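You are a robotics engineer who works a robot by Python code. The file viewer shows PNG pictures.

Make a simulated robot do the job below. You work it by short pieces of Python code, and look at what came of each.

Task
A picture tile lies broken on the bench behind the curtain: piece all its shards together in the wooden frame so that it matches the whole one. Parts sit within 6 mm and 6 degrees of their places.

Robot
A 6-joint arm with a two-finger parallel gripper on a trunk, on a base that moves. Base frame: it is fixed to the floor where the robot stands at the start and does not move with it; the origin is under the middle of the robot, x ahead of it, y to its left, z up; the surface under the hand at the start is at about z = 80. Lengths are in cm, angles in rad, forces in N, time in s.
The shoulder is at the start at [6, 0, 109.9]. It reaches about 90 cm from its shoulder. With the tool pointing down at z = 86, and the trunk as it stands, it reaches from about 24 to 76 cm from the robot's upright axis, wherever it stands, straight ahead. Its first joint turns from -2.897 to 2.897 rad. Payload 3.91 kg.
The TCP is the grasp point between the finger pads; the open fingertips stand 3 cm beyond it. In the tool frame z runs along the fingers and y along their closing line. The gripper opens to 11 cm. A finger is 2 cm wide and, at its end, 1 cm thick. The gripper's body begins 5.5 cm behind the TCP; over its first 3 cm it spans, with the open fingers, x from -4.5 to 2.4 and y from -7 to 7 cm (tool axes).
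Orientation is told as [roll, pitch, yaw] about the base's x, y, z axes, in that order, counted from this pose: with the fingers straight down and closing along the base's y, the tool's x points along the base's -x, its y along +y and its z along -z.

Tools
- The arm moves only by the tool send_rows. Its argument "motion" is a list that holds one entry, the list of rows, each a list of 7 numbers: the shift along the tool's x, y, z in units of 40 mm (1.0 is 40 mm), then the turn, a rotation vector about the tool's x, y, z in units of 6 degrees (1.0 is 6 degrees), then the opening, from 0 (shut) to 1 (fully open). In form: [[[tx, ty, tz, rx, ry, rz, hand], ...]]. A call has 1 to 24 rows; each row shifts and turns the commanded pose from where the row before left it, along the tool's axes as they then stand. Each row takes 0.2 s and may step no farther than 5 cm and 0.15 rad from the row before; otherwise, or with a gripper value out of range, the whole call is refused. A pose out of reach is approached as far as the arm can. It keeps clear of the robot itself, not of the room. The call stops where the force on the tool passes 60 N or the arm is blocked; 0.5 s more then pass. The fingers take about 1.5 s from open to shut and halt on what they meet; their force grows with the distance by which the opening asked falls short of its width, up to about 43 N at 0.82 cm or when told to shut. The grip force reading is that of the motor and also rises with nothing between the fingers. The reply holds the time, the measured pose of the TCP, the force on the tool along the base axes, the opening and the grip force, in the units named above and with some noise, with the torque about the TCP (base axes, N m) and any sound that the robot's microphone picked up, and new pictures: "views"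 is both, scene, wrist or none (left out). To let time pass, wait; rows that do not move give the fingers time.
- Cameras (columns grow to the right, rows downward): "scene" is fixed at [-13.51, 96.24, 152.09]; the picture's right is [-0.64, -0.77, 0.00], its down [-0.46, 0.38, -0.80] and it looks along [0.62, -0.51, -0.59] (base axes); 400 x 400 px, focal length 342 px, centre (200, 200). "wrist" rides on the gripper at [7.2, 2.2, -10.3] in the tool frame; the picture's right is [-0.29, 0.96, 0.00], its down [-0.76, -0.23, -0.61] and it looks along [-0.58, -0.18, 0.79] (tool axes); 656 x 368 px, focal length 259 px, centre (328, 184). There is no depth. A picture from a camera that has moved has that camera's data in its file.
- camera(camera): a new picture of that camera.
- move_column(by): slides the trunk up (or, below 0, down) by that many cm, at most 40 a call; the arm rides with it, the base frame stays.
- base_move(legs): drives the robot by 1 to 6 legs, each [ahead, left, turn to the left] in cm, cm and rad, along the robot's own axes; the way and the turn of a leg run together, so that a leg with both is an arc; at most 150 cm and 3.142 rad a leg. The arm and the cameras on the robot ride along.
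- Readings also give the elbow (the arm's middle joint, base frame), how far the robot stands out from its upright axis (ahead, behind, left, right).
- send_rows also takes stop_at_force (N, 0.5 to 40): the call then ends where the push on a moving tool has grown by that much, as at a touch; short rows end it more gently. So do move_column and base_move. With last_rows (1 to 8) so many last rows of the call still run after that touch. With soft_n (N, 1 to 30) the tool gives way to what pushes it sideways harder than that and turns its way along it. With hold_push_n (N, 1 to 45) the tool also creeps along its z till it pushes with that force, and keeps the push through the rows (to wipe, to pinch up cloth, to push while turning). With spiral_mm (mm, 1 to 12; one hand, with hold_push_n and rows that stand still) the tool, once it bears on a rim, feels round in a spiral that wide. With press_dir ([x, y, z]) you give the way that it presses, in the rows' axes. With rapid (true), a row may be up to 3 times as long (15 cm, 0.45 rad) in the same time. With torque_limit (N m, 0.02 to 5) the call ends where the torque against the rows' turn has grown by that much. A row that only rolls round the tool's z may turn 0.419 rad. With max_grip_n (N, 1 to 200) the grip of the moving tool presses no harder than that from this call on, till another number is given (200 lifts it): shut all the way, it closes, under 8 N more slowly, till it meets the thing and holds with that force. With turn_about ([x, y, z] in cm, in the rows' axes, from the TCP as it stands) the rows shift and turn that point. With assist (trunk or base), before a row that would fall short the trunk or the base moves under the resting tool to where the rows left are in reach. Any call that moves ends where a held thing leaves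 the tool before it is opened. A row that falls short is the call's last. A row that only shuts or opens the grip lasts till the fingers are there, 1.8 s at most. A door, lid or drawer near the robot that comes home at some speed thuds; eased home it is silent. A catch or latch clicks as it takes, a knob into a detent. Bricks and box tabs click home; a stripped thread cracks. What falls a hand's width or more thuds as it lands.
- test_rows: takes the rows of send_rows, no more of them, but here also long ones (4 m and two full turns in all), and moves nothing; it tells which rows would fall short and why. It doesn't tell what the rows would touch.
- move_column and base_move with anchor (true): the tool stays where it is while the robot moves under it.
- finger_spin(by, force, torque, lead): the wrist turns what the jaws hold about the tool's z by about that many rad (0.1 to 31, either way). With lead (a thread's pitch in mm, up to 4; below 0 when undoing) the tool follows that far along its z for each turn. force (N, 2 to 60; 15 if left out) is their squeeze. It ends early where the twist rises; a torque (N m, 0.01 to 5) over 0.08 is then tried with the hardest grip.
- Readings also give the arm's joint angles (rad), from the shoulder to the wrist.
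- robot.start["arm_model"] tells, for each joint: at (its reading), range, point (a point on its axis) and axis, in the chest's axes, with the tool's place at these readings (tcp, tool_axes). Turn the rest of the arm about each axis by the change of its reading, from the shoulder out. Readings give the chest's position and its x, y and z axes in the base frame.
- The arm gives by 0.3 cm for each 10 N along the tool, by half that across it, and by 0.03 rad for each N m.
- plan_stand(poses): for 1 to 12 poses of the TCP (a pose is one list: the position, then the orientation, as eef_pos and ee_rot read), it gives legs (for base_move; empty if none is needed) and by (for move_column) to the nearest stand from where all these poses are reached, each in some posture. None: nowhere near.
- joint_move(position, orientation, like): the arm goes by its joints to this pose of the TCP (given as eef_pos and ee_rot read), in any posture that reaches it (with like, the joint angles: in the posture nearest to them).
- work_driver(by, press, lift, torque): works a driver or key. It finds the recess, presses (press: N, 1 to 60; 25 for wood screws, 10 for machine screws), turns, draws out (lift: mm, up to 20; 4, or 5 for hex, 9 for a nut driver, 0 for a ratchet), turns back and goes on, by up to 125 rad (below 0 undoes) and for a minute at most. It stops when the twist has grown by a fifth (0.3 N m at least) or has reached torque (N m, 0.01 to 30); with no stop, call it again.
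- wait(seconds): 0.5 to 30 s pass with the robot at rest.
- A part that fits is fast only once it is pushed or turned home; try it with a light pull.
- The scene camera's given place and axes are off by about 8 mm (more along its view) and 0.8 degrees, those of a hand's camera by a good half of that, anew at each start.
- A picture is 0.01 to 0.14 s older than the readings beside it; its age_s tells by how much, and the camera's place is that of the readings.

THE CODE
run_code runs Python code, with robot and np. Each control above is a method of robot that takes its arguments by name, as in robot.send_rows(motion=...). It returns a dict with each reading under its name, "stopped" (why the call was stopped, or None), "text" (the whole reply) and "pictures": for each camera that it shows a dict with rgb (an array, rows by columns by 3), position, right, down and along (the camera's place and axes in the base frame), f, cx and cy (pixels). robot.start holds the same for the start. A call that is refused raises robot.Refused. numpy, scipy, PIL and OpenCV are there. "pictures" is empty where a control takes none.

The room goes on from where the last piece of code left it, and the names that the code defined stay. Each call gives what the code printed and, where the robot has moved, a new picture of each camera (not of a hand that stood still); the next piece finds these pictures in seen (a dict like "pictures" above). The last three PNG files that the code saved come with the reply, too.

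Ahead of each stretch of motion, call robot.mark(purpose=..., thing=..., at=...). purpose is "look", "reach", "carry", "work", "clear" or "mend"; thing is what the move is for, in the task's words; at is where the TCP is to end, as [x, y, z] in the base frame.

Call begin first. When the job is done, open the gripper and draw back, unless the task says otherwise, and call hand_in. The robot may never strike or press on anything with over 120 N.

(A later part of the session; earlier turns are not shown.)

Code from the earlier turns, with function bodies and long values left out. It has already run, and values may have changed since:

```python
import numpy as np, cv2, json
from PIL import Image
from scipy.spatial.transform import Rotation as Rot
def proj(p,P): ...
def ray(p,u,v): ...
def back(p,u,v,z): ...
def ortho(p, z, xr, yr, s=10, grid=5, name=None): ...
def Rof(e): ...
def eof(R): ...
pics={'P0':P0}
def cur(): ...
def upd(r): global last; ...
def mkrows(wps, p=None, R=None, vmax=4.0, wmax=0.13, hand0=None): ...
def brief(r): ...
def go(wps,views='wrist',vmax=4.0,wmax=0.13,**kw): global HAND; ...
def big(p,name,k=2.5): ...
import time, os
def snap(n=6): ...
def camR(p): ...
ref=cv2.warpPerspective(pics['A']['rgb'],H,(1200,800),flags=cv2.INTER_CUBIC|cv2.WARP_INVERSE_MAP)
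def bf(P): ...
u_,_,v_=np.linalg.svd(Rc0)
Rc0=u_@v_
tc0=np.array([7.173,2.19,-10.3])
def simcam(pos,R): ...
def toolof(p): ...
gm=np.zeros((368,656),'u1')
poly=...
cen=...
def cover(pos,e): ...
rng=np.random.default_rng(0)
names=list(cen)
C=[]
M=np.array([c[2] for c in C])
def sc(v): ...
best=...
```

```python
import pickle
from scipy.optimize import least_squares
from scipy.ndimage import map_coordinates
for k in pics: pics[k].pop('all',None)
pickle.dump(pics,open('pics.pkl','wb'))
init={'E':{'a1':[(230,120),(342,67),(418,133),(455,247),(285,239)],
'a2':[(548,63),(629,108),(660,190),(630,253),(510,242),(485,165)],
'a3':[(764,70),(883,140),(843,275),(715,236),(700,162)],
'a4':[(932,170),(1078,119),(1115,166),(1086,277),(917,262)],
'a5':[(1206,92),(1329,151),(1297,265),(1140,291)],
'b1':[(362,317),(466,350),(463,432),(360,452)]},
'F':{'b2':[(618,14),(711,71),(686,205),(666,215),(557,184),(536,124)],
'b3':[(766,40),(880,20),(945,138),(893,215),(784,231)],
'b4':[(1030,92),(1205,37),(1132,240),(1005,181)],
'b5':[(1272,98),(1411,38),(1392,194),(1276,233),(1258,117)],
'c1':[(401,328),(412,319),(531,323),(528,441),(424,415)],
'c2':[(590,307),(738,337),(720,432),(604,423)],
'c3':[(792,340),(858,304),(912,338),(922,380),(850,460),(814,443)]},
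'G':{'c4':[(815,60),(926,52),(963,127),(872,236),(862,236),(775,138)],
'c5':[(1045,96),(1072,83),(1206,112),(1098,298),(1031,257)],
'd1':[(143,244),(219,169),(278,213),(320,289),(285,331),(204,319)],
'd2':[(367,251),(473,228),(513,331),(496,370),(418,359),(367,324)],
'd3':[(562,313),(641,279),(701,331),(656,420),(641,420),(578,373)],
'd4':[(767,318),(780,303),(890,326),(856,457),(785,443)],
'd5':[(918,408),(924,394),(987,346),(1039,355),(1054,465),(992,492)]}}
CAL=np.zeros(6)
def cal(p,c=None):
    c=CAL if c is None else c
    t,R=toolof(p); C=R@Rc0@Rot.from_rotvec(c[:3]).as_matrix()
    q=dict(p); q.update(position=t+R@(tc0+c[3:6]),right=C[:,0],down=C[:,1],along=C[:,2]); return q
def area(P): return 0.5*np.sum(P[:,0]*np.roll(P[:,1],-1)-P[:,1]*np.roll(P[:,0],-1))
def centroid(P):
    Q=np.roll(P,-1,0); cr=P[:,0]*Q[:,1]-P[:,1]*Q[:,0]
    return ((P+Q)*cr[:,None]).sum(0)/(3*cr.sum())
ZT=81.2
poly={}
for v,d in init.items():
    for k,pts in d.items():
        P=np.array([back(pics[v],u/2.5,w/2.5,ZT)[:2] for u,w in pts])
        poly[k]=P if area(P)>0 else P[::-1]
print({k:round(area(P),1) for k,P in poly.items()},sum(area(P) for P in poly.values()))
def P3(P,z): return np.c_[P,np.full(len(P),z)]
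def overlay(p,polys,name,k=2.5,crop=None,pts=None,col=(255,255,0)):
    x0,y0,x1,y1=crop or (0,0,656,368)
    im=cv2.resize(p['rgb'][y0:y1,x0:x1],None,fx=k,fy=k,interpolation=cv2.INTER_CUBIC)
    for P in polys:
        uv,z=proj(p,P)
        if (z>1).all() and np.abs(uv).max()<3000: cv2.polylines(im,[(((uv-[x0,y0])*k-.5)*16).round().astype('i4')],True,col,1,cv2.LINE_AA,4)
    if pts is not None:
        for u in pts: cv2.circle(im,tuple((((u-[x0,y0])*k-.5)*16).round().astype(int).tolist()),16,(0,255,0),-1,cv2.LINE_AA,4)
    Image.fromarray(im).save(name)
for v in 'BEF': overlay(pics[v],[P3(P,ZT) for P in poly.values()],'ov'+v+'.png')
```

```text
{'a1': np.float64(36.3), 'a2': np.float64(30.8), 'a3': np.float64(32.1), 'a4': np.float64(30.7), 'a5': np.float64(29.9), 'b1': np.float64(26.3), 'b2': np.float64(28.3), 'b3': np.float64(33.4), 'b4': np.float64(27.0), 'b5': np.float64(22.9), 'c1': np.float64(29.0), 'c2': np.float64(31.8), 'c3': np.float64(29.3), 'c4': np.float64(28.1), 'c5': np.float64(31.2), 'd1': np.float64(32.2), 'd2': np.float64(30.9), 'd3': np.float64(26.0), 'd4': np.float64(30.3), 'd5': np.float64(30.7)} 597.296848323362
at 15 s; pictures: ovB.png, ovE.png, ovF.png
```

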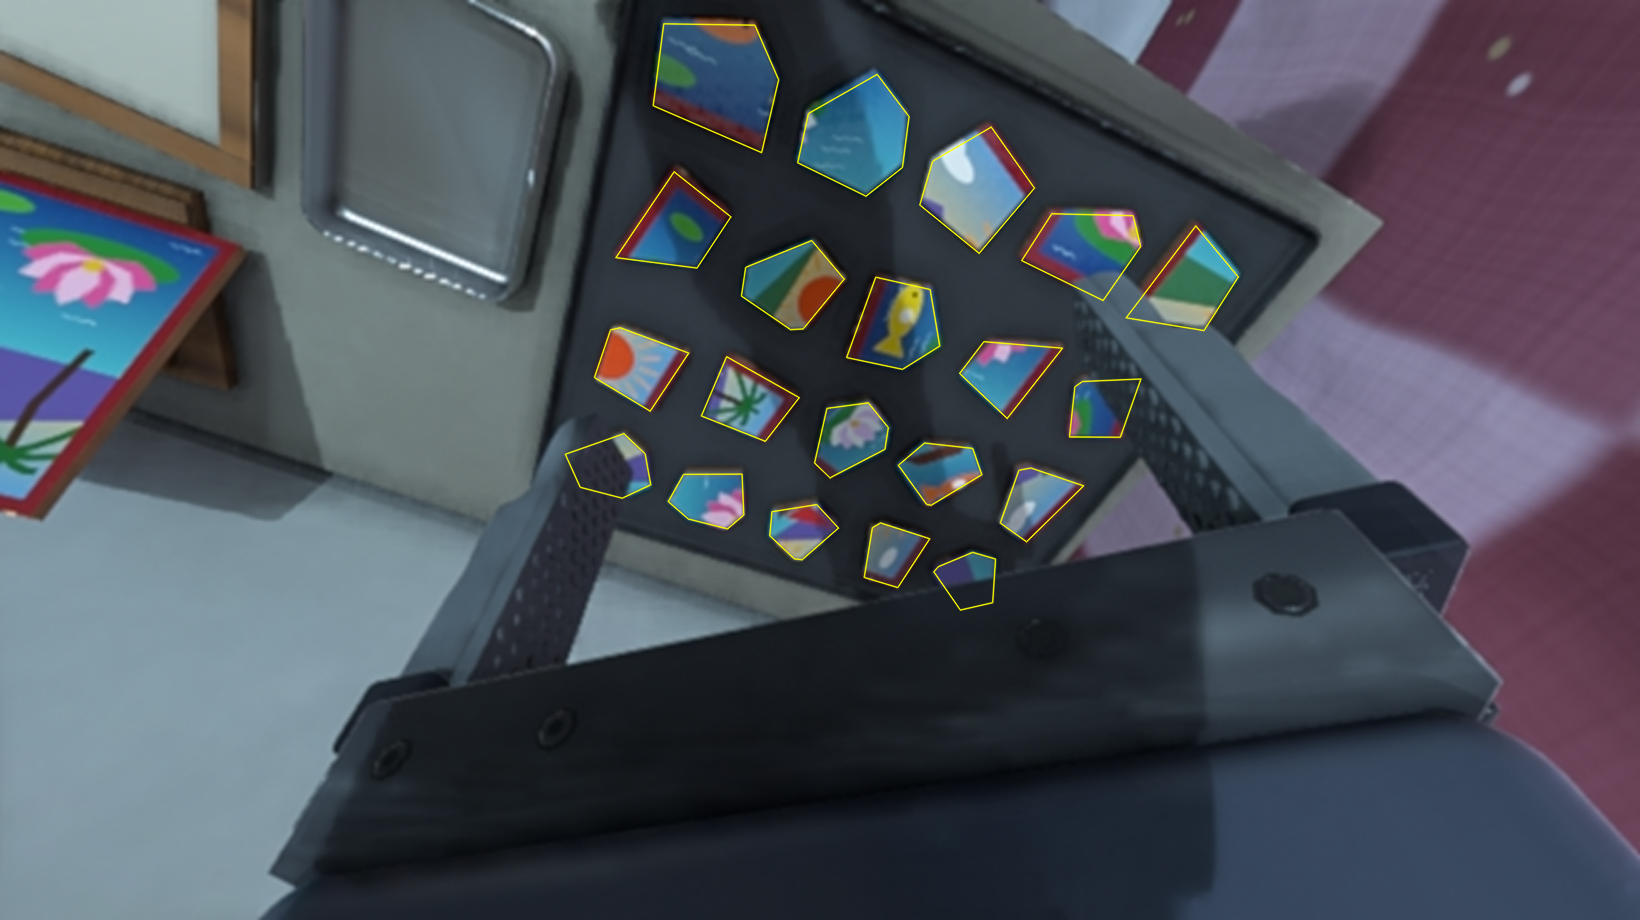

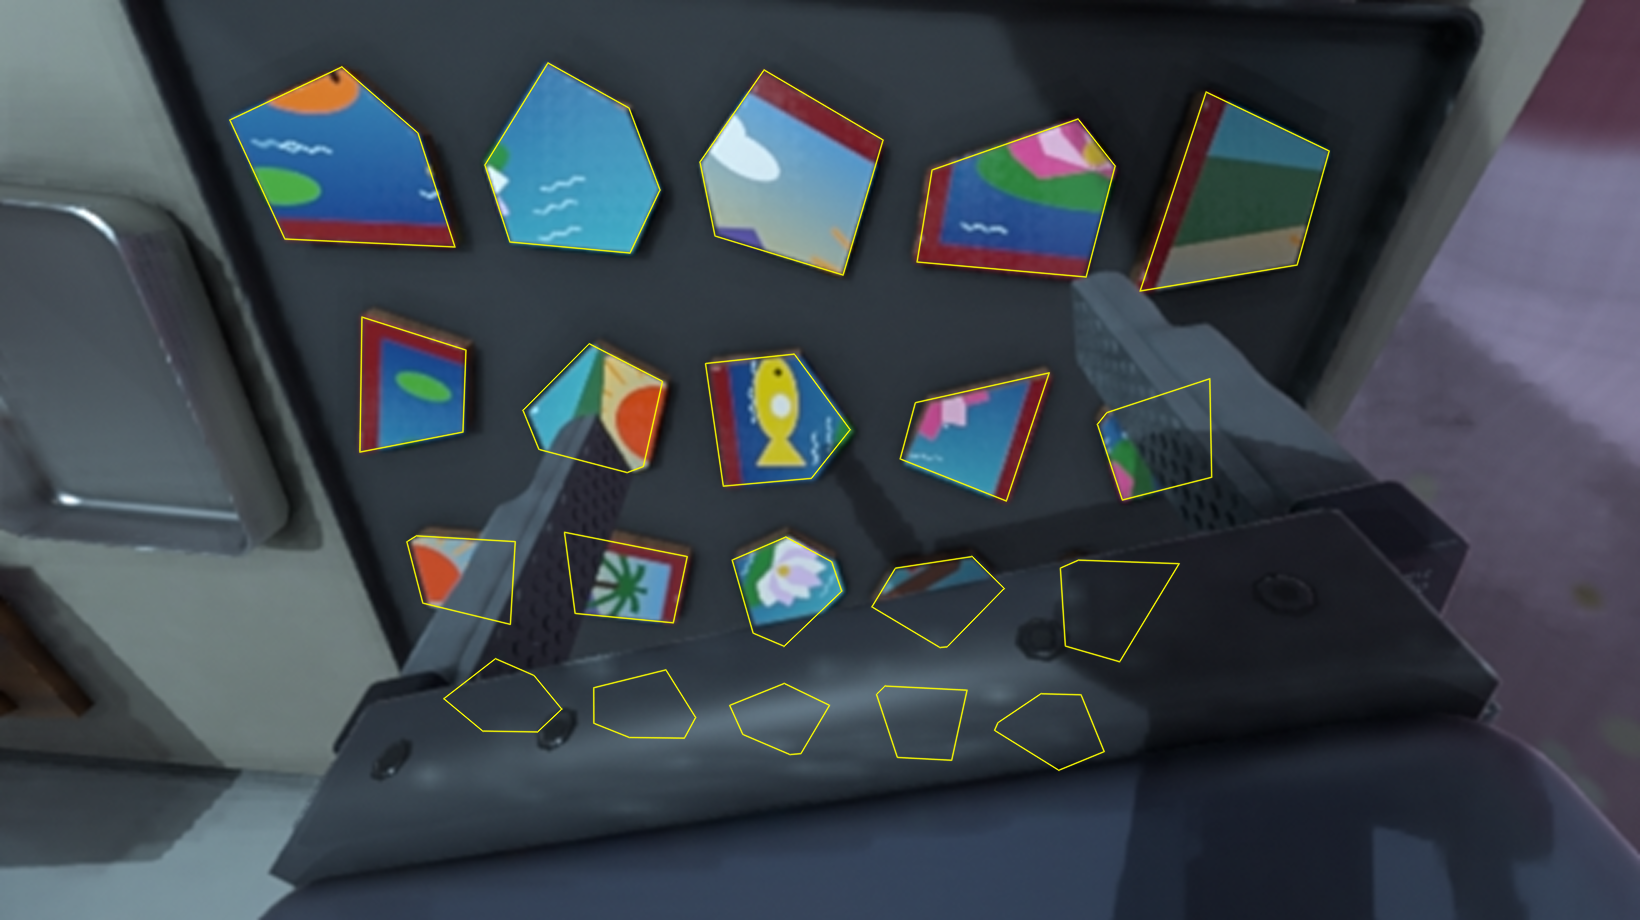

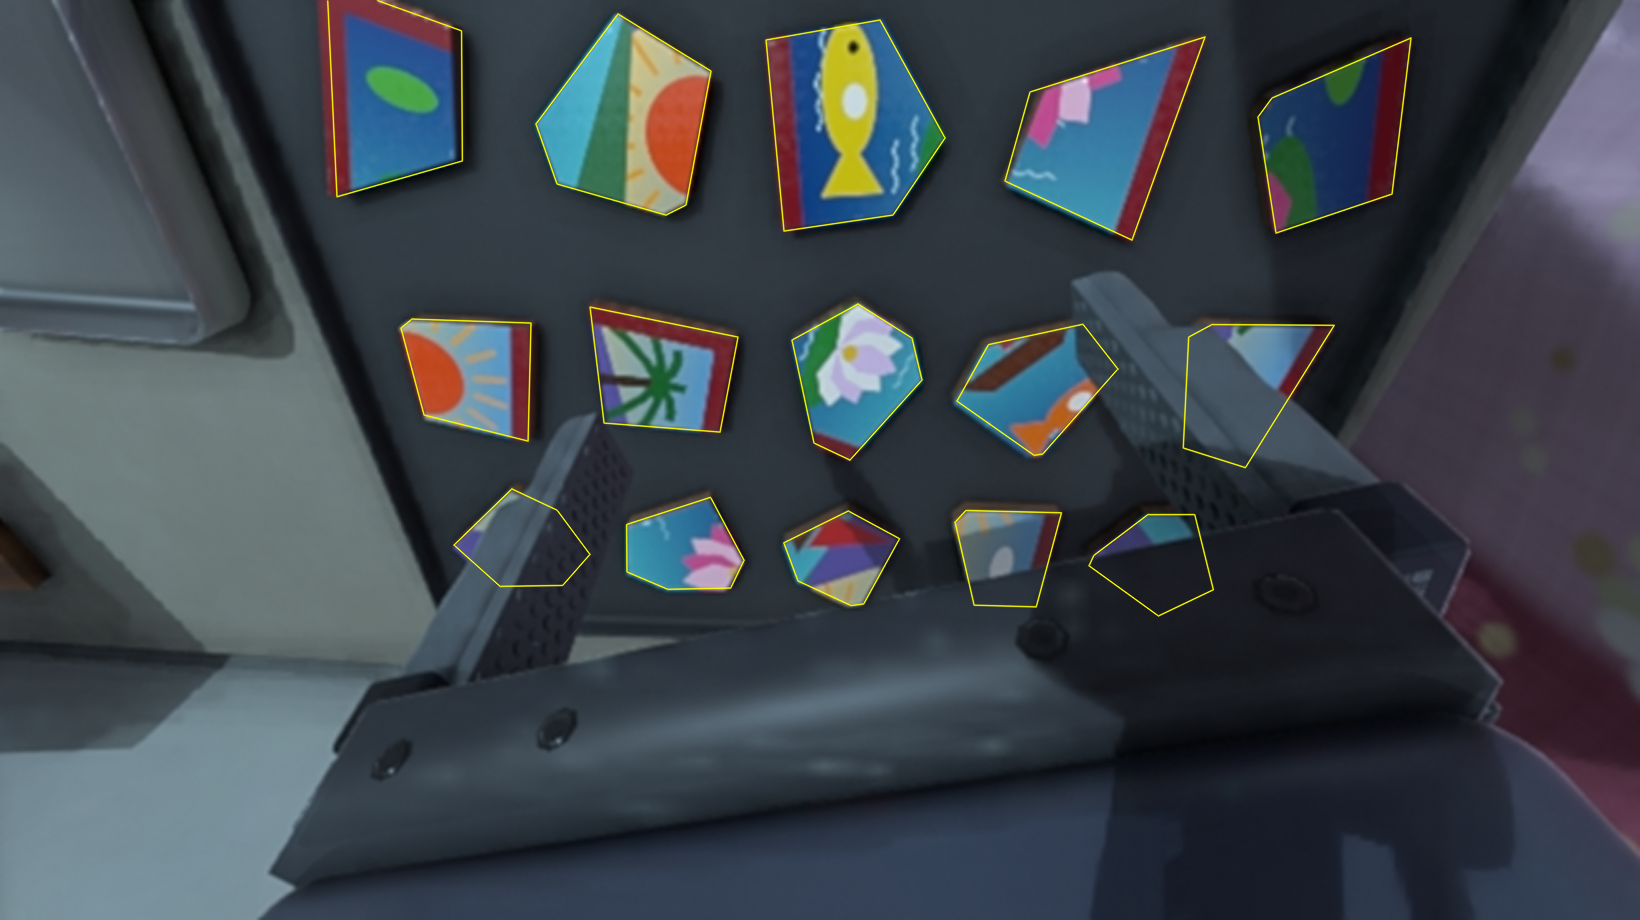

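```python
CAL=np.zeros(10)  # rot3, trans3, df, k1, dcx, dcy
def cal(p,c=None):
    c=CAL if c is None else c
    t,R=p['tool'] if 'tool' in p else toolof(p); C=R@Rc0@Rot.from_rotvec(c[:3]).as_matrix()
    q=dict(p); q.update(position=t+R@(tc0+c[3:6]),right=C[:,0],down=C[:,1],along=C[:,2],f=259.4+c[6],k1=c[7],cx=328+c[8],cy=184+c[9],tool=(t,R)); return q
def proj(p,P):
    P=np.asarray(P,float); d=P-p['position']; z=d@p['along']
    x=(d@p['right'])/z; y=(d@p['down'])/z; g=1+p.get('k1',0)*np.minimum(x*x+y*y,3)
    return np.stack([p['cx']+p['f']*x*g,p['cy']+p['f']*y*g],-1),z
def rays(p,uv):
    uv=np.asarray(uv,float); xd=(uv[...,0]-p['cx'])/p['f']; yd=(uv[...,1]-p['cy'])/p['f']; x,y=xd,yd
    for i in range(6):
        g=1+p.get('k1',0)*(x*x+y*y); x=xd/g; y=yd/g
    return p['along']+x[...,None]*p['right']+y[...,None]*p['down']
def backs(p,uv,z):
    d=rays(p,uv); t=(z-p['position'][2])/d[...,2]; return p['position']+t[...,None]*d
def back(p,u,v,z): return backs(p,np.array([u,v]),z)
gmd=cv2.dilate(gm,np.ones((7,7),'u1'))
def samp(im,uv):
    sh=uv.shape[:-1]; uv=uv.reshape(-1,1,2).astype('f4')-.5
    return np.concatenate([cv2.remap(im,uv[i:i+30000,:,0],uv[i:i+30000,:,1],cv2.INTER_CUBIC,borderMode=cv2.BORDER_REPLICATE) for i in range(0,len(uv),30000)]).reshape(*sh,-1)
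def edgepts(p,A,B,rad=2.0,mask=None,step=1.5,trim=2.5,ming=6):
    """A,B 3D ends; inside lies to the left of A->B seen from above. returns uv, strength"""
    mask=gmd if mask is None else mask
    (a,b),z=proj(p,[A,B])
    if (z<2).any(): return np.zeros((0,2)),np.zeros(0)
    L=np.linalg.norm(b-a)
    if L<2*trim+1 or L>900: return np.zeros((0,2)),np.zeros(0)
    t=np.arange(trim,L-trim+1e-6,step)/L
    X=A+(B-A)*t[:,None]; uv,_=proj(p,X)
    e=(B-A)/np.linalg.norm(B-A); no=np.array([e[1],-e[0],0])
    d=(b-a)/L; n=np.array([d[1],-d[0]])
    if (proj(p,X[:1]+no*.1)[0][0]-uv[0])@n<0: n=-n
    ok=(uv[:,0]>3)&(uv[:,0]<653)&(uv[:,1]>3)&(uv[:,1]<365); uv=uv[ok]
    if len(uv): uv=uv[mask[uv[:,1].astype(int),uv[:,0].astype(int)]==0]
    if not len(uv): return np.zeros((0,2)),np.zeros(0)
    s_=np.arange(-rad-.75,rad+.76,.25)
    if 'f4' not in p: p['f4']=p['rgb'].astype('f4')
    pr=sum(samp(p['f4'],uv[:,None]+s_[None,:,None]*n+o*d) for o in(-.6,0,.6))/3
    g=np.linalg.norm(pr[:,4:]-pr[:,:-4],axis=2); sg=s_[2:-2]
    gw=g*np.exp(-.5*(sg/(rad*1.0))**2)
    i=np.argmax(gw,1); ar=np.arange(len(i))
    for _ in range(4):
        il=np.clip(i-1,0,len(sg)-1); ir=np.clip(i+1,0,len(sg)-1)
        i=np.where(g[ar,il]>g[ar,i],il,np.where(g[ar,ir]>g[ar,i],ir,i))
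    ok=(i>0)&(i<len(sg)-1); i=np.clip(i,1,len(sg)-2)
    g0,g1,g2=g[ar,i-1],g[ar,i],g[ar,i+1]
    off=sg[i]+.25*np.clip(.5*(g0-g2)/np.minimum(g0-2*g1+g2,-1e-6),-1,1)
    ok&=g1>ming
    return (uv+off[:,None]*n)[ok],g1[ok]
def sidepx(p,A,B,th_=0.7):
    m=(A+B)/2; e=(B-A)/np.linalg.norm(B-A); no=np.array([e[1],-e[0],0])
    d=p['position']-m; return (d@no)/d[2]*th_*p['f']/(-d@p['along'])
def collect(views,rad):
    obs=[]
    for v in views:
        p=cal(pics[v]); 
        for k,P in poly.items():
            Q=P3(P,ZT)
            for i in range(len(P)):
                A,B=Q[i],Q[(i+1)%len(P)]
                uv,g=edgepts(p,A,B,rad)
                if len(uv)>=2:
                    sp=sidepx(p,A,B)
                    w=np.clip(g/35,.2,1)*(1 if sp<0.2 else .5)
                    obs.append((v,k,i,uv,w,sp,p['f']/((((A+B)/2)-p['position'])@p['along'])))
    return obs
from scipy.sparse import lil_matrix
SIG=np.array([.008]*3+[.4]*3+[2,.03,1.5,1.5])
def ba(obs,views,pv=(0.02,0.0005),sig=SIG):
    global CAL,ZT
    ks=list(poly); off=np.cumsum([0]+[len(poly[k]) for k in ks]); ix={k:o for k,o in zip(ks,off)}
    V0=np.concatenate([poly[k] for k in ks])
    D={}
    for v in views:
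        oo=[o for o in obs if o[0]==v]
        if oo: D[v]=(np.concatenate([o[3] for o in oo]),np.concatenate([o[4]*o[6] for o in oo]),np.concatenate([[ix[o[1]]+o[2]]*len(o[3]) for o in oo]),np.concatenate([[ix[o[1]]+(o[2]+1)%len(poly[o[1]])]*len(o[3]) for o in oo]),toolof(pics[v]))
    nv=len(D); ng=12+6*nv
    def f(x):
        c=x[:10]; V=x[ng:].reshape(-1,2); out=[]
        for j,(v,(uv,w,i0,i1,(t,R))) in enumerate(D.items()):
            d=x[12+6*j:18+6*j]
            p=cal({'tool':(t+d[:3],Rot.from_rotvec(d[3:]).as_matrix()@R)},c)
            X=backs(p,uv,x[10])[:,:2]; e=V[i1]-V[i0]; e/=np.linalg.norm(e,axis=1)[:,None]
            r=((X-V[i0])[:,0]*e[:,1]-(X-V[i0])[:,1]*e[:,0])*w
            r=r/.25; out.append(np.sign(r)*np.sqrt(2*np.log1p(r*r/2))*.5)
        out+= [c/sig,[x[11]],x[12:ng]/np.tile([pv[0]]*3+[pv[1]]*3,nv),(V-V0).ravel()/.5]
        return np.concatenate(out)
    x0=np.r_[CAL,ZT,0,np.zeros(6*nv),V0.ravel()]
    res=least_squares(f,x0,x_scale='jac',max_nfev=25)
    x=res.x; CAL=x[:10]; ZT=x[10]; V=x[ng:].reshape(-1,2)
    for k in ks: poly[k]=V[ix[k]:ix[k]+len(poly[k])].copy()
    cov=np.linalg.inv(res.jac.T@res.jac)
    n=sum(len(d[0]) for d in D.values())
    print('n',n,'rms',np.sqrt(np.mean(res.fun[:n]**2)).round(3),'CAL',CAL.round(4),'ZT',round(ZT,3),'sd',np.sqrt(np.diag(cov))[:11].round(4))
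    return {v:x[12+6*j:18+6*j] for j,v in enumerate(D)}
np.set_printoptions(suppress=True,linewidth=170)
views=list('ABCDEFG')
t0=time.time()
for rad in (3,2,1.5):
    obs=collect(views if rad<3 else list('BDEFG'),rad); dv=ba(obs,views); print(time.time()-t0)
for v in dv: print(v,dv[v].round(4))
print(sum(area(P) for P in poly.values()))
for v in 'BEF': overlay(cal(pics[v]),[P3(P,ZT) for P in poly.values()],'ov'+v+'.png')
```

```text
n 5012 rms 0.353 CAL [-0.0083  0.0014  0.002   0.3863 -0.083  -0.3922  2.3684  0.0012 -0.9374  1.4863] ZT 81.547 sd [0.0017 0.0011 0.0012 0.0605 0.0607 0.1878 0.4935 0.0011 0.4352 0.4753 0.1814]
15.584838151931763
n 5516 rms 0.307 CAL [-0.0091  0.0023  0.004   0.4616 -0.1448 -0.4215  1.5044 -0.0009 -0.9619  1.993 ] ZT 81.595 sd [0.0013 0.0008 0.0006 0.0529 0.0521 0.102  0.3353 0.0006 0.3297 0.4083 0.0865]
27.324638843536377
n 5629 rms 0.282 CAL [-0.0081  0.0026  0.0045  0.5437 -0.1593 -0.378   1.5124 -0.0009 -0.8963  1.8062] ZT 81.552 sd [0.0012 0.0007 0.0006 0.0527 0.0517 0.0984 0.3301 0.0005 0.3227 0.3852 0.0825]
46.841118812561035
A [ 0.0019 -0.0015 -0.0019 -0.      0.0002 -0.    ]
B [ 0.0099  0.0093 -0.0158 -0.0002 -0.0005 -0.0002]
C [ 0.0069  0.0101  0.0126  0.0005 -0.0002 -0.0001]
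D [ 0.0046  0.0254  0.0122  0.0006 -0.0001 -0.    ]
E [-0.0313 -0.0851  0.0293 -0.0014  0.0001  0.0007]
F [ 0.0014  0.0468 -0.0549  0.0009  0.0003 -0.0009]
G [ 0.0191  0.0036  0.0185  0.0001 -0.0002  0.0004]
601.8134941195142
at 15 s; pictures: ovB.png, ovE.png, ovF.png
```

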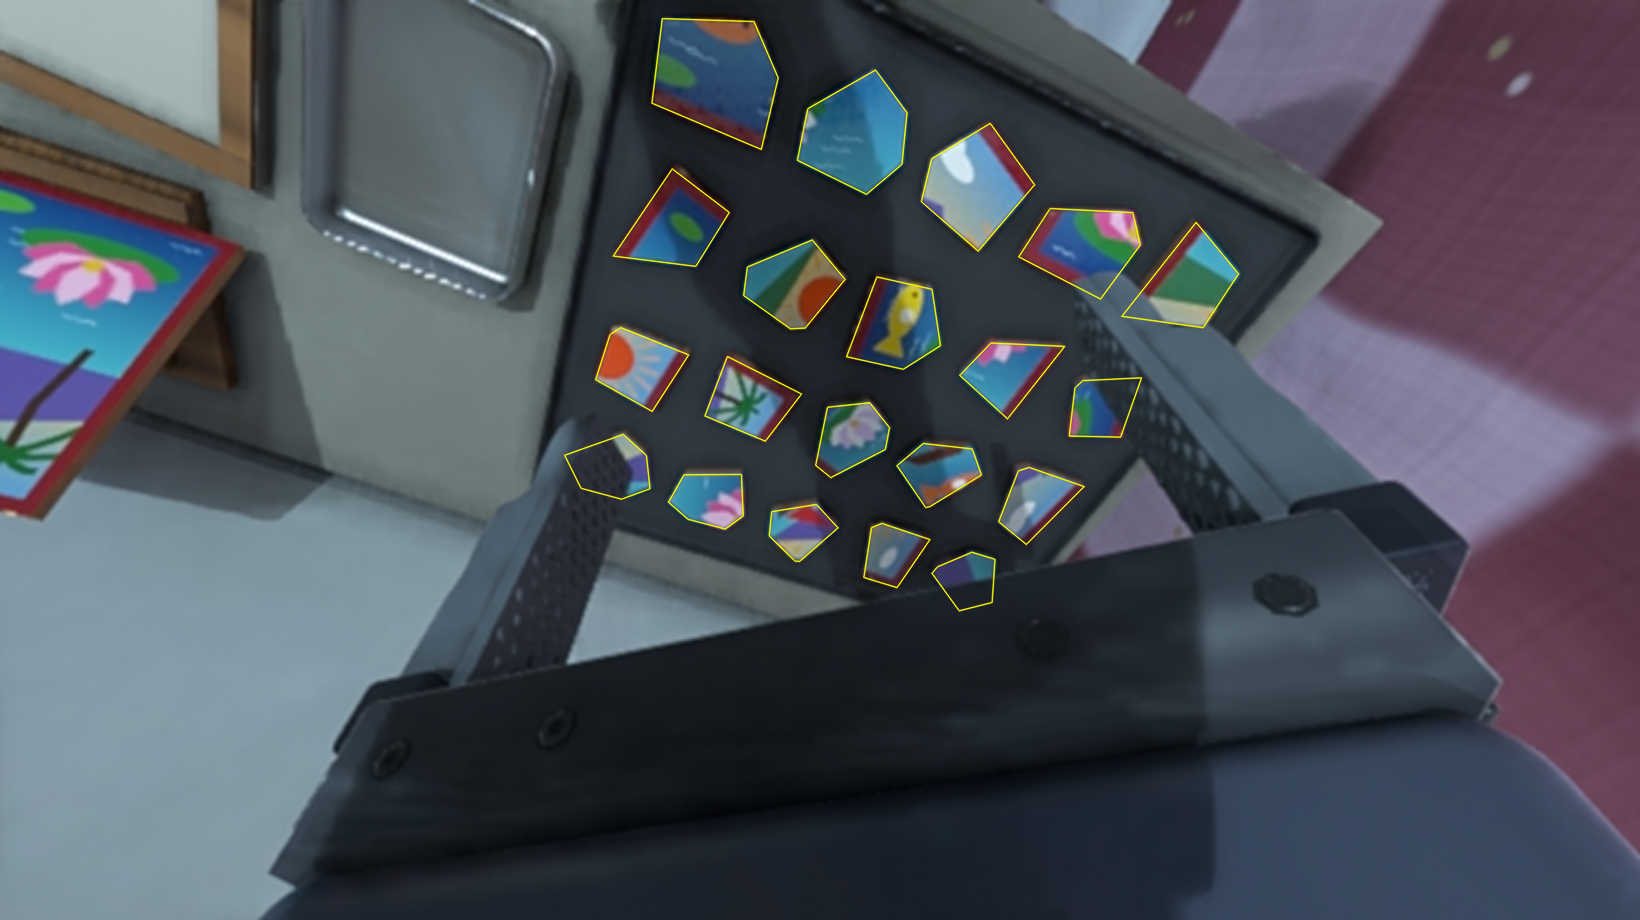

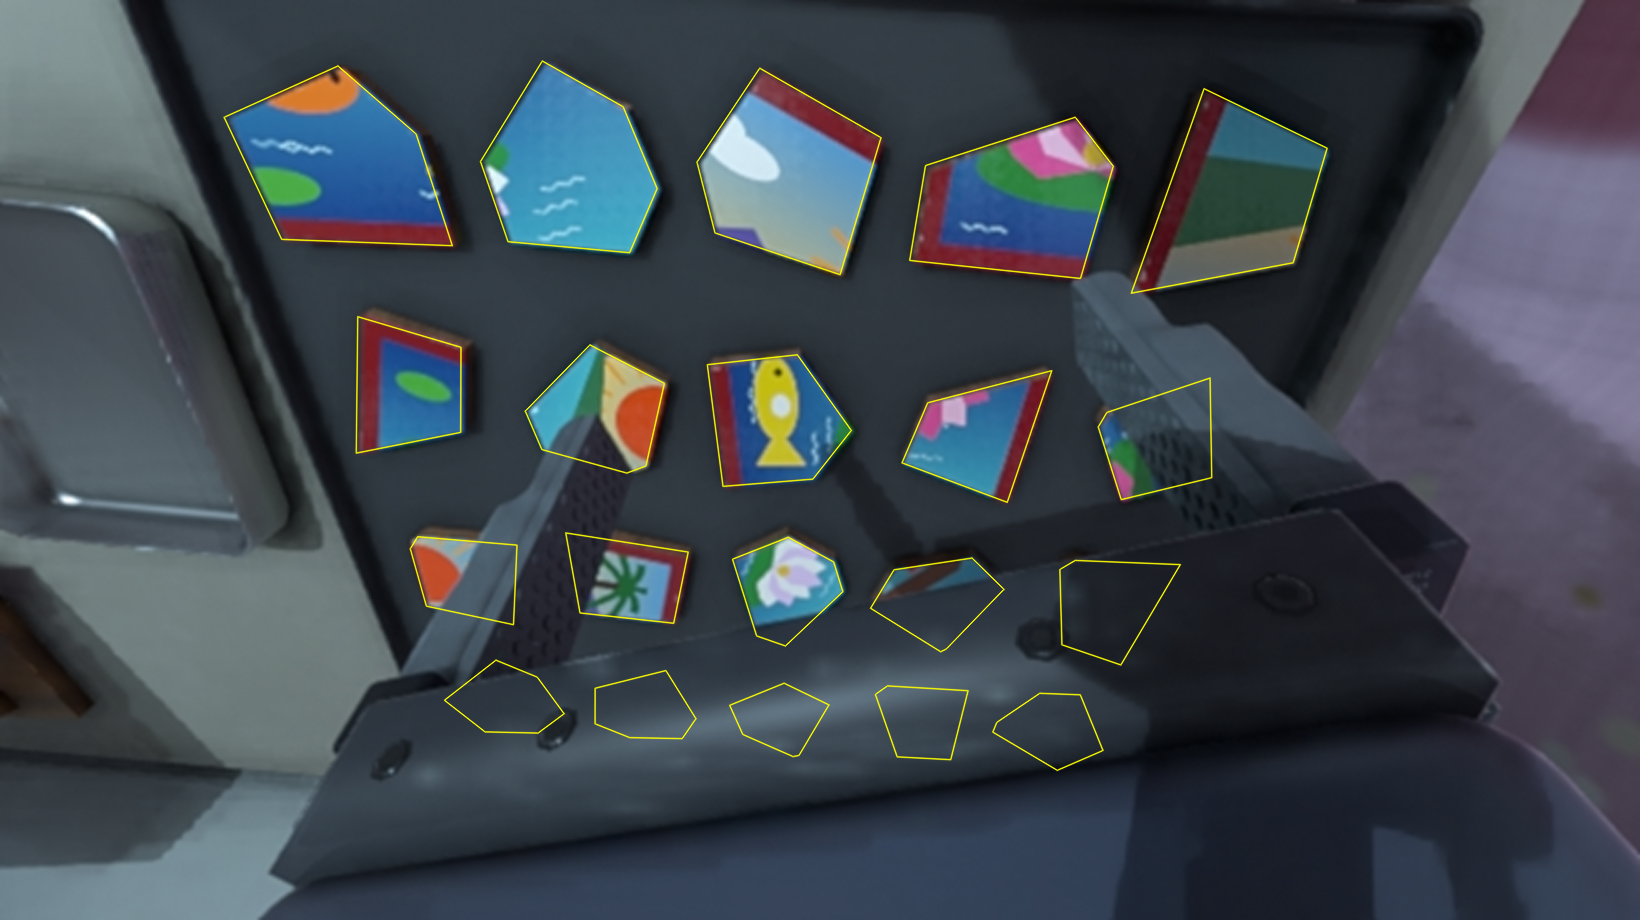

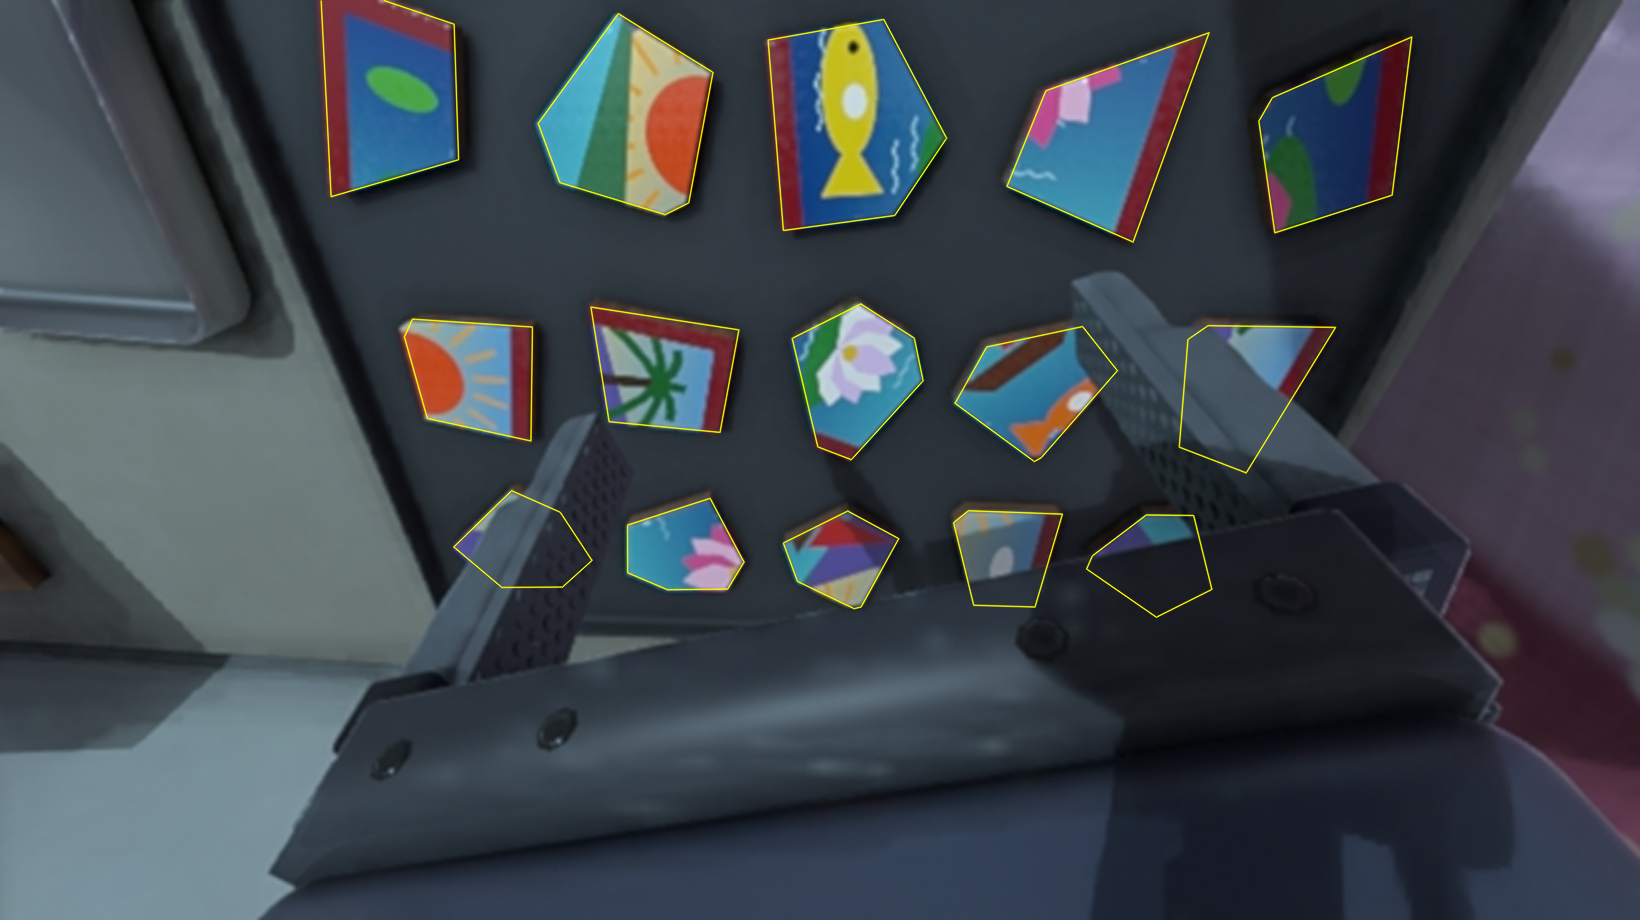

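```python
DV={}
def pv_(v):
    p=dict(pics[v]); t,R=toolof(p); d=DV.get(v,np.zeros(6))
    if 'f4' not in pics[v]: pics[v]['f4']=p['rgb'].astype('f4')
    p['f4']=pics[v]['f4']
    p['tool']=(t+d[:3],Rot.from_rotvec(d[3:]).as_matrix()@R); return cal(p)
def collect(views,rad):
    obs=[]
    for v in views:
        p=pv_(v)
        for k,P in poly.items():
            Q=P3(P,ZT)
            for i in range(len(P)):
                A,B=Q[i],Q[(i+1)%len(P)]
                uv,g=edgepts(p,A,B,rad)
                if len(uv)>=2:
                    sp=sidepx(p,A,B)
                    w=np.clip(g/35,.2,1)*(1 if sp<0.2 else .5)
                    obs.append((v,k,i,uv,w,sp,p['f']/((((A+B)/2)-p['position'])@p['along'])))
    return obs
SIG2=np.array([.008]*3+[.4]*3+[1,.005,.3,.3])
for rad in (2,1.5,1.5):
    obs=collect(views,rad); DV=ba(obs,views,pv=(.12,.003),sig=SIG2)
for v in DV: print(v,DV[v].round(4))
print(sum(area(P) for P in poly.values()))
for v in 'EFG': overlay(pv_(v),[P3(P,ZT) for P in poly.values()],'ov'+v+'.png',k=3.2,crop=(50,0,570,250))
```

```text
n 5642 rms 0.286 CAL [-0.0004  0.0032  0.0043  0.3194 -0.1165  0.15    0.2261 -0.0002 -0.0929  0.0373] ZT 81.183 sd [0.0019 0.0016 0.0018 0.1034 0.088  0.2113 0.639  0.0009 0.2706 0.2783 0.2164]
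n 5645 rms 0.277 CAL [-0.0003  0.0032  0.0044  0.3195 -0.1102  0.1425  0.2745 -0.0001 -0.0612  0.0511] ZT 81.19 sd [0.0019 0.0016 0.0018 0.1034 0.088  0.2113 0.6385 0.0009 0.2703 0.2781 0.2165]
n 5651 rms 0.277 CAL [-0.0004  0.0031  0.0044  0.3255 -0.1056  0.1324  0.2812 -0.0001 -0.0658  0.047 ] ZT 81.203 sd [0.0019 0.0016 0.0018 0.1034 0.088  0.2113 0.6383 0.0009 0.2702 0.2781 0.2165]
A [ 0.0371  0.0167 -0.0391 -0.0001  0.0047 -0.0012]
B [ 0.0256  0.0718 -0.1002 -0.0005 -0.0009  0.0003]
C [ 0.0132  0.0149  0.0457  0.0014 -0.0018  0.0005]
D [ 0.0569  0.0611  0.065   0.0013  0.0001 -0.0001]
E [-0.0783 -0.1103  0.0745 -0.0012 -0.0012  0.0012]
F [-0.0303  0.0115 -0.0537  0.0011 -0.0004 -0.0012]
G [ 0.0165 -0.0642  0.008   0.001  -0.0006  0.0004]
601.5383438991352
at 15 s; pictures: ovE.png, ovF.png, ovG.png
```

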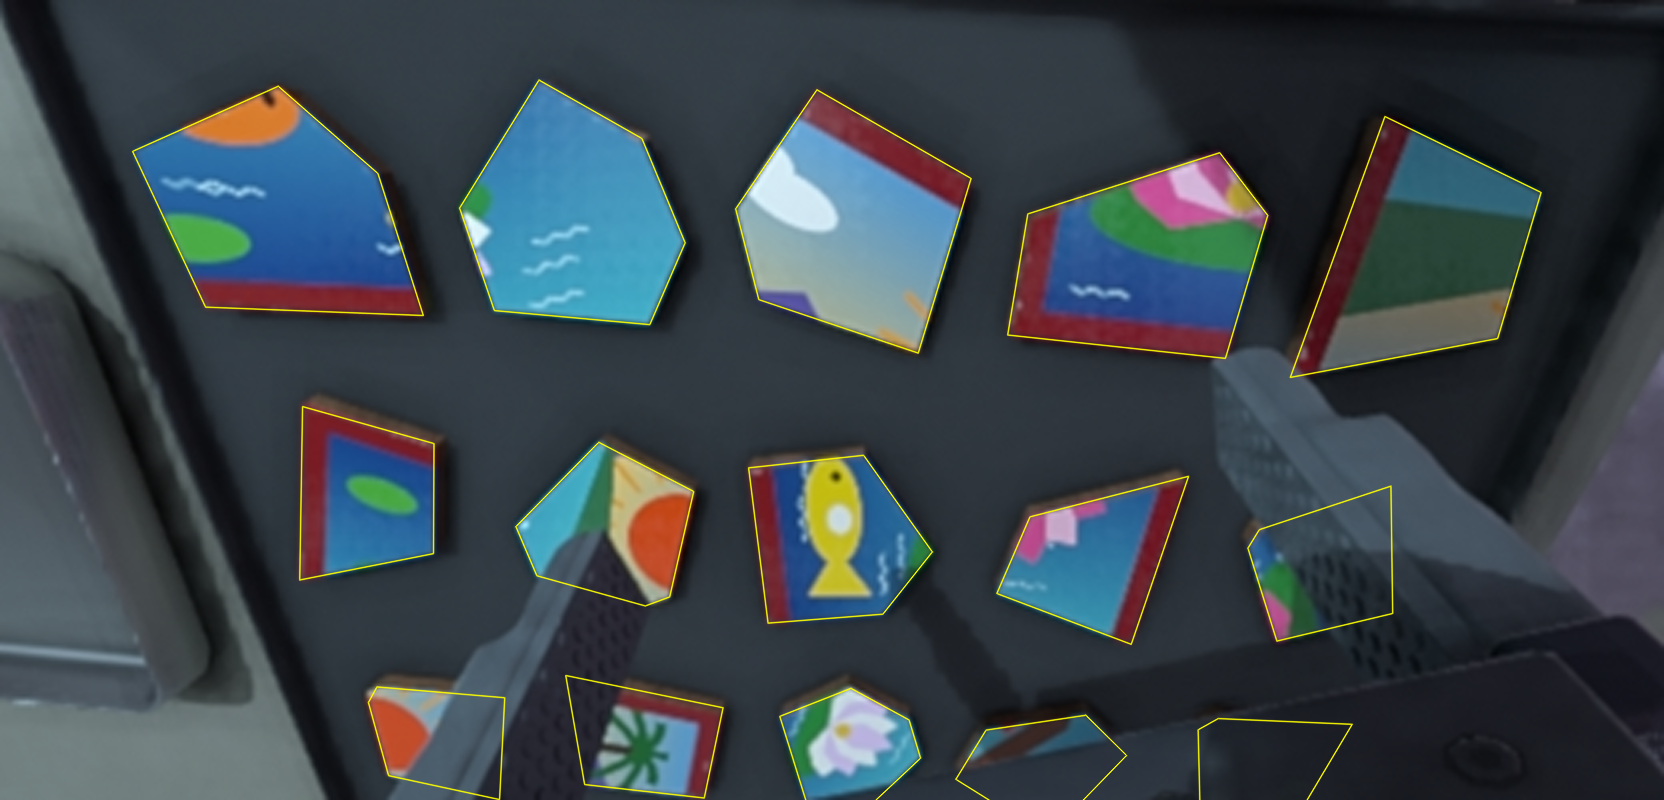

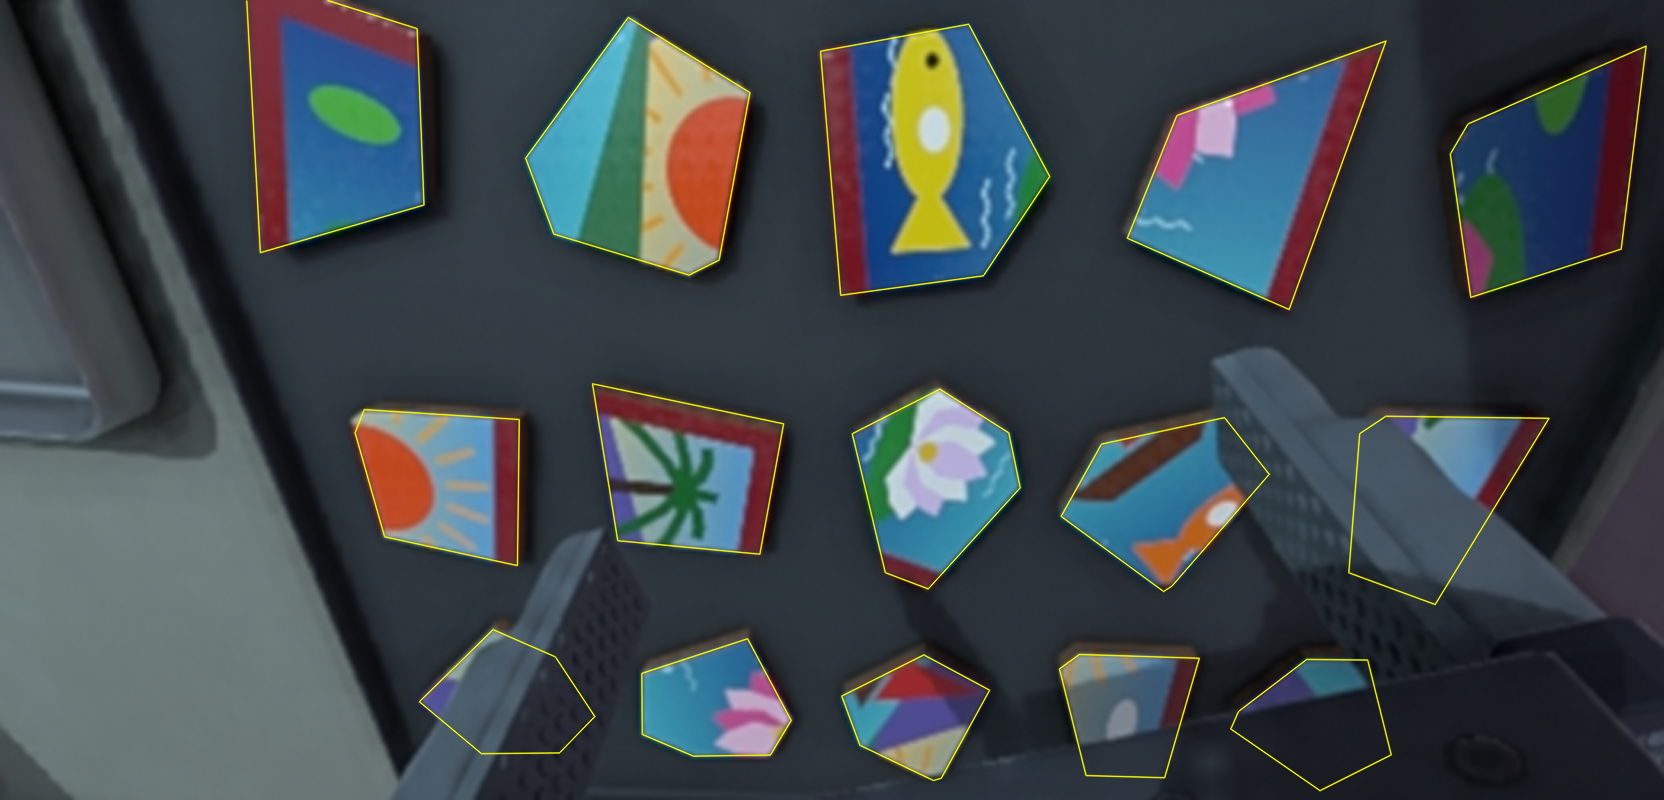

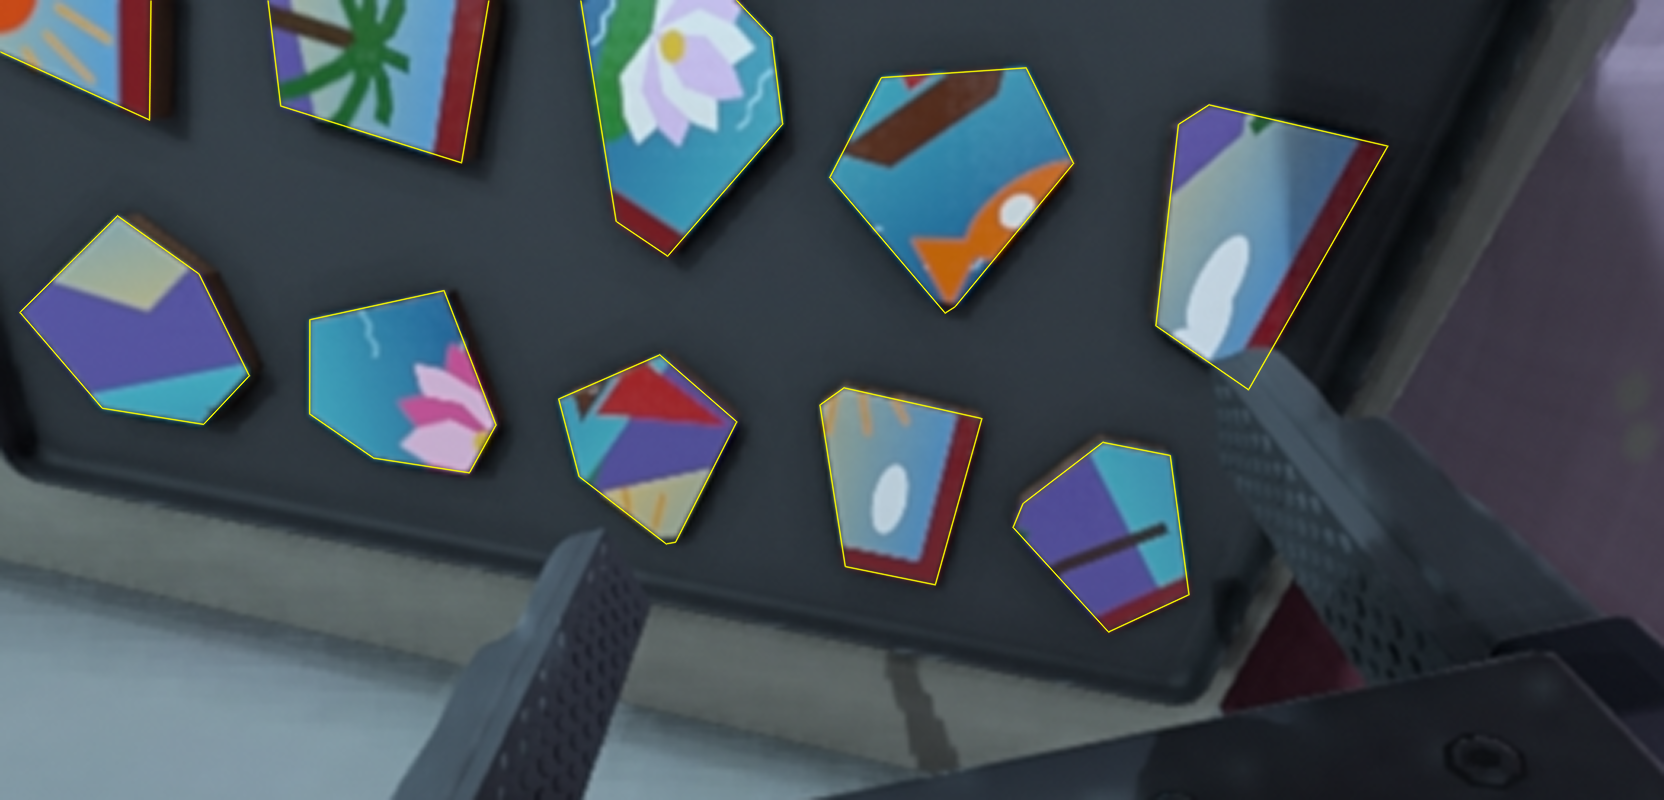

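```python
# tile coords (a,b): a = up in picture (like +x), b = left (like +y); origin at centre
bestview={k:v for v,d in init.items() for k in d}
def R2(a): return np.array([[np.cos(a),-np.sin(a)],[np.sin(a),np.cos(a)]])
c0={k:centroid(P) for k,P in poly.items()}
loc={k:P-c0[k] for k,P in poly.items()}
cell={'c2':(0,0),'c5':(0,1),'a3':(0,2),'c1':(0,3),'d4':(0,4),'d5':(1,0),'d1':(1,1),'d3':(1,2),'b2':(1,3),'a5':(1,4),'b4':(2,0),'d2':(2,1),'c4':(2,2),'a2':(2,3),'c3':(2,4),'a4':(3,0),'b5':(3,1),'a1':(3,2),'b3':(3,3),'b1':(3,4)}
def inside(P,X,m=0):
    e=np.roll(P,-1,0)-P; e/=np.linalg.norm(e,axis=1)[:,None]
    return (((X[:,None]-P)[...,1]*e[:,0]-(X[:,None]-P)[...,0]*e[:,1])>m).all(1)
def chroma(c): 
    c=c.astype('f4')+8; return np.concatenate([c/c.sum(-1,keepdims=True)*3,np.log(c.sum(-1,keepdims=True))*.35],-1)
refb=cv2.GaussianBlur(ref,(0,0),2).astype('f4')
def refat(X): return samp(refb,np.stack([(15-X[...,1])*40+.5,(10-X[...,0])*40+.5],-1))
g_=np.stack(np.meshgrid(np.arange(-5,5,.2),np.arange(-5,5,.2)),-1).reshape(-1,2)
tp={}; tex={}
for k in poly:
    X=g_[inside(loc[k],g_,.25)]; p=pv_(bestview[k])
    c=chroma(samp(cv2.GaussianBlur(p['f4'],(0,0),1.0),proj(p,P3(X+c0[k],ZT))[0])); tex[k]=(X,c)
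    def res(x,X=X,c=c):
        d=chroma(np.clip(refat(X@R2(x[2]).T+x[:2]),0,255))-c; d[:,3]-=np.median(d[:,3]); return d.ravel()
    r_,c_=cell[k]; ce=np.array([7.5-5*r_,12-6*c_]); cand=[]
    for a in np.arange(0,6.28,.15):
        for da in (-1,0,1):
            for db in(-1,0,1):
                x=np.r_[ce+[da,db],a]; cand.append((np.minimum(np.abs(res(x,X[::5],c[::5])),.3).mean(),x))
    cand.sort(key=lambda t:t[0]); sols=[]
    for _,x in cand[:5]:
        o=least_squares(lambda d:res(x+d-1),np.ones(3),loss='cauchy',f_scale=.08,diff_step=[.03,.03,.01]); sols.append((o.cost/len(X),x+o.x-1))
    sols.sort(key=lambda t:t[0]); tp[k]=sols[0][1]; tp[k][2]=(tp[k][2]+np.pi)%(2*np.pi)-np.pi
    print(k,tp[k].round(2),round(sols[0][0],4))
def tpoly(k,T=None):
    T=tp[k] if T is None else T; return loc[k]@R2(T[2]).T+T[:2]
def drawasm(name,s=45,lab=True):
    Hh,Ww=int(23*s),int(33*s); im=np.full((Hh,Ww,3),255,'u1')
    A,B=np.meshgrid(11.5-(np.arange(Hh)+.5)/s,16.5-(np.arange(Ww)+.5)/s,indexing='ij'); X=np.stack([A,B],-1).reshape(-1,2); fl=im.reshape(-1,3); cnt=np.zeros(len(X),int)
    for k in tp:
        m=np.where(np.abs(X-tp[k][:2]).max(1)<5.5)[0]; m=m[inside(tpoly(k),X[m])]; p=pv_(bestview[k])
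        fl[m]=np.clip(samp(p['f4'],proj(p,P3((X[m]-tp[k][:2])@R2(tp[k][2])+c0[k],ZT))[0]),0,255); cnt[m]+=1
    fl[cnt>1]=0
    if lab:
        for k in tp: cv2.putText(im,k,(int((16.5-tp[k][1])*s)-12,int((11.5-tp[k][0])*s)),0,.7,(0,0,0),2)
    Image.fromarray(im).save(name)
drawasm('asm.png')
```

```text
a1 [-7.45 -0.66  2.96] 0.0042
a2 [-2.34 -4.73 -0.5 ] 0.0016
a3 [ 7.29 -0.07 -2.89] 0.0038
a4 [-7.71 11.47  3.02] 0.0053
a5 [  2.87 -12.67  -0.09] 0.0067
b1 [ -7.   -13.04   0.14] 0.0022
b2 [ 2.41 -6.88 -1.29] 0.002
b3 [-7.42 -7.41 -1.83] 0.0056
b4 [-2.94 12.75 -0.08] 0.0041
b5 [-7.89  5.49  1.05] 0.0086
c1 [ 7.58 -5.66 -1.52] 0.0061
c2 [ 7.17 12.58 -1.53] 0.0066
c3 [ -2.33 -11.22  -1.39] 0.0005
c4 [-2.34  1.52  2.22] 0.0052
c5 [ 7.74  6.58 -1.62] 0.0048
d1 [2.76 4.95 2.57] 0.001
d2 [-2.86  6.91  1.2 ] 0.0022
d3 [ 2.24 -1.1  -1.25] 0.0031
d4 [  7.8  -11.08  -1.73] 0.0075
d5 [ 1.94 11.38  0.65] 0.0017
at 15 s; pictures: asm.png
```

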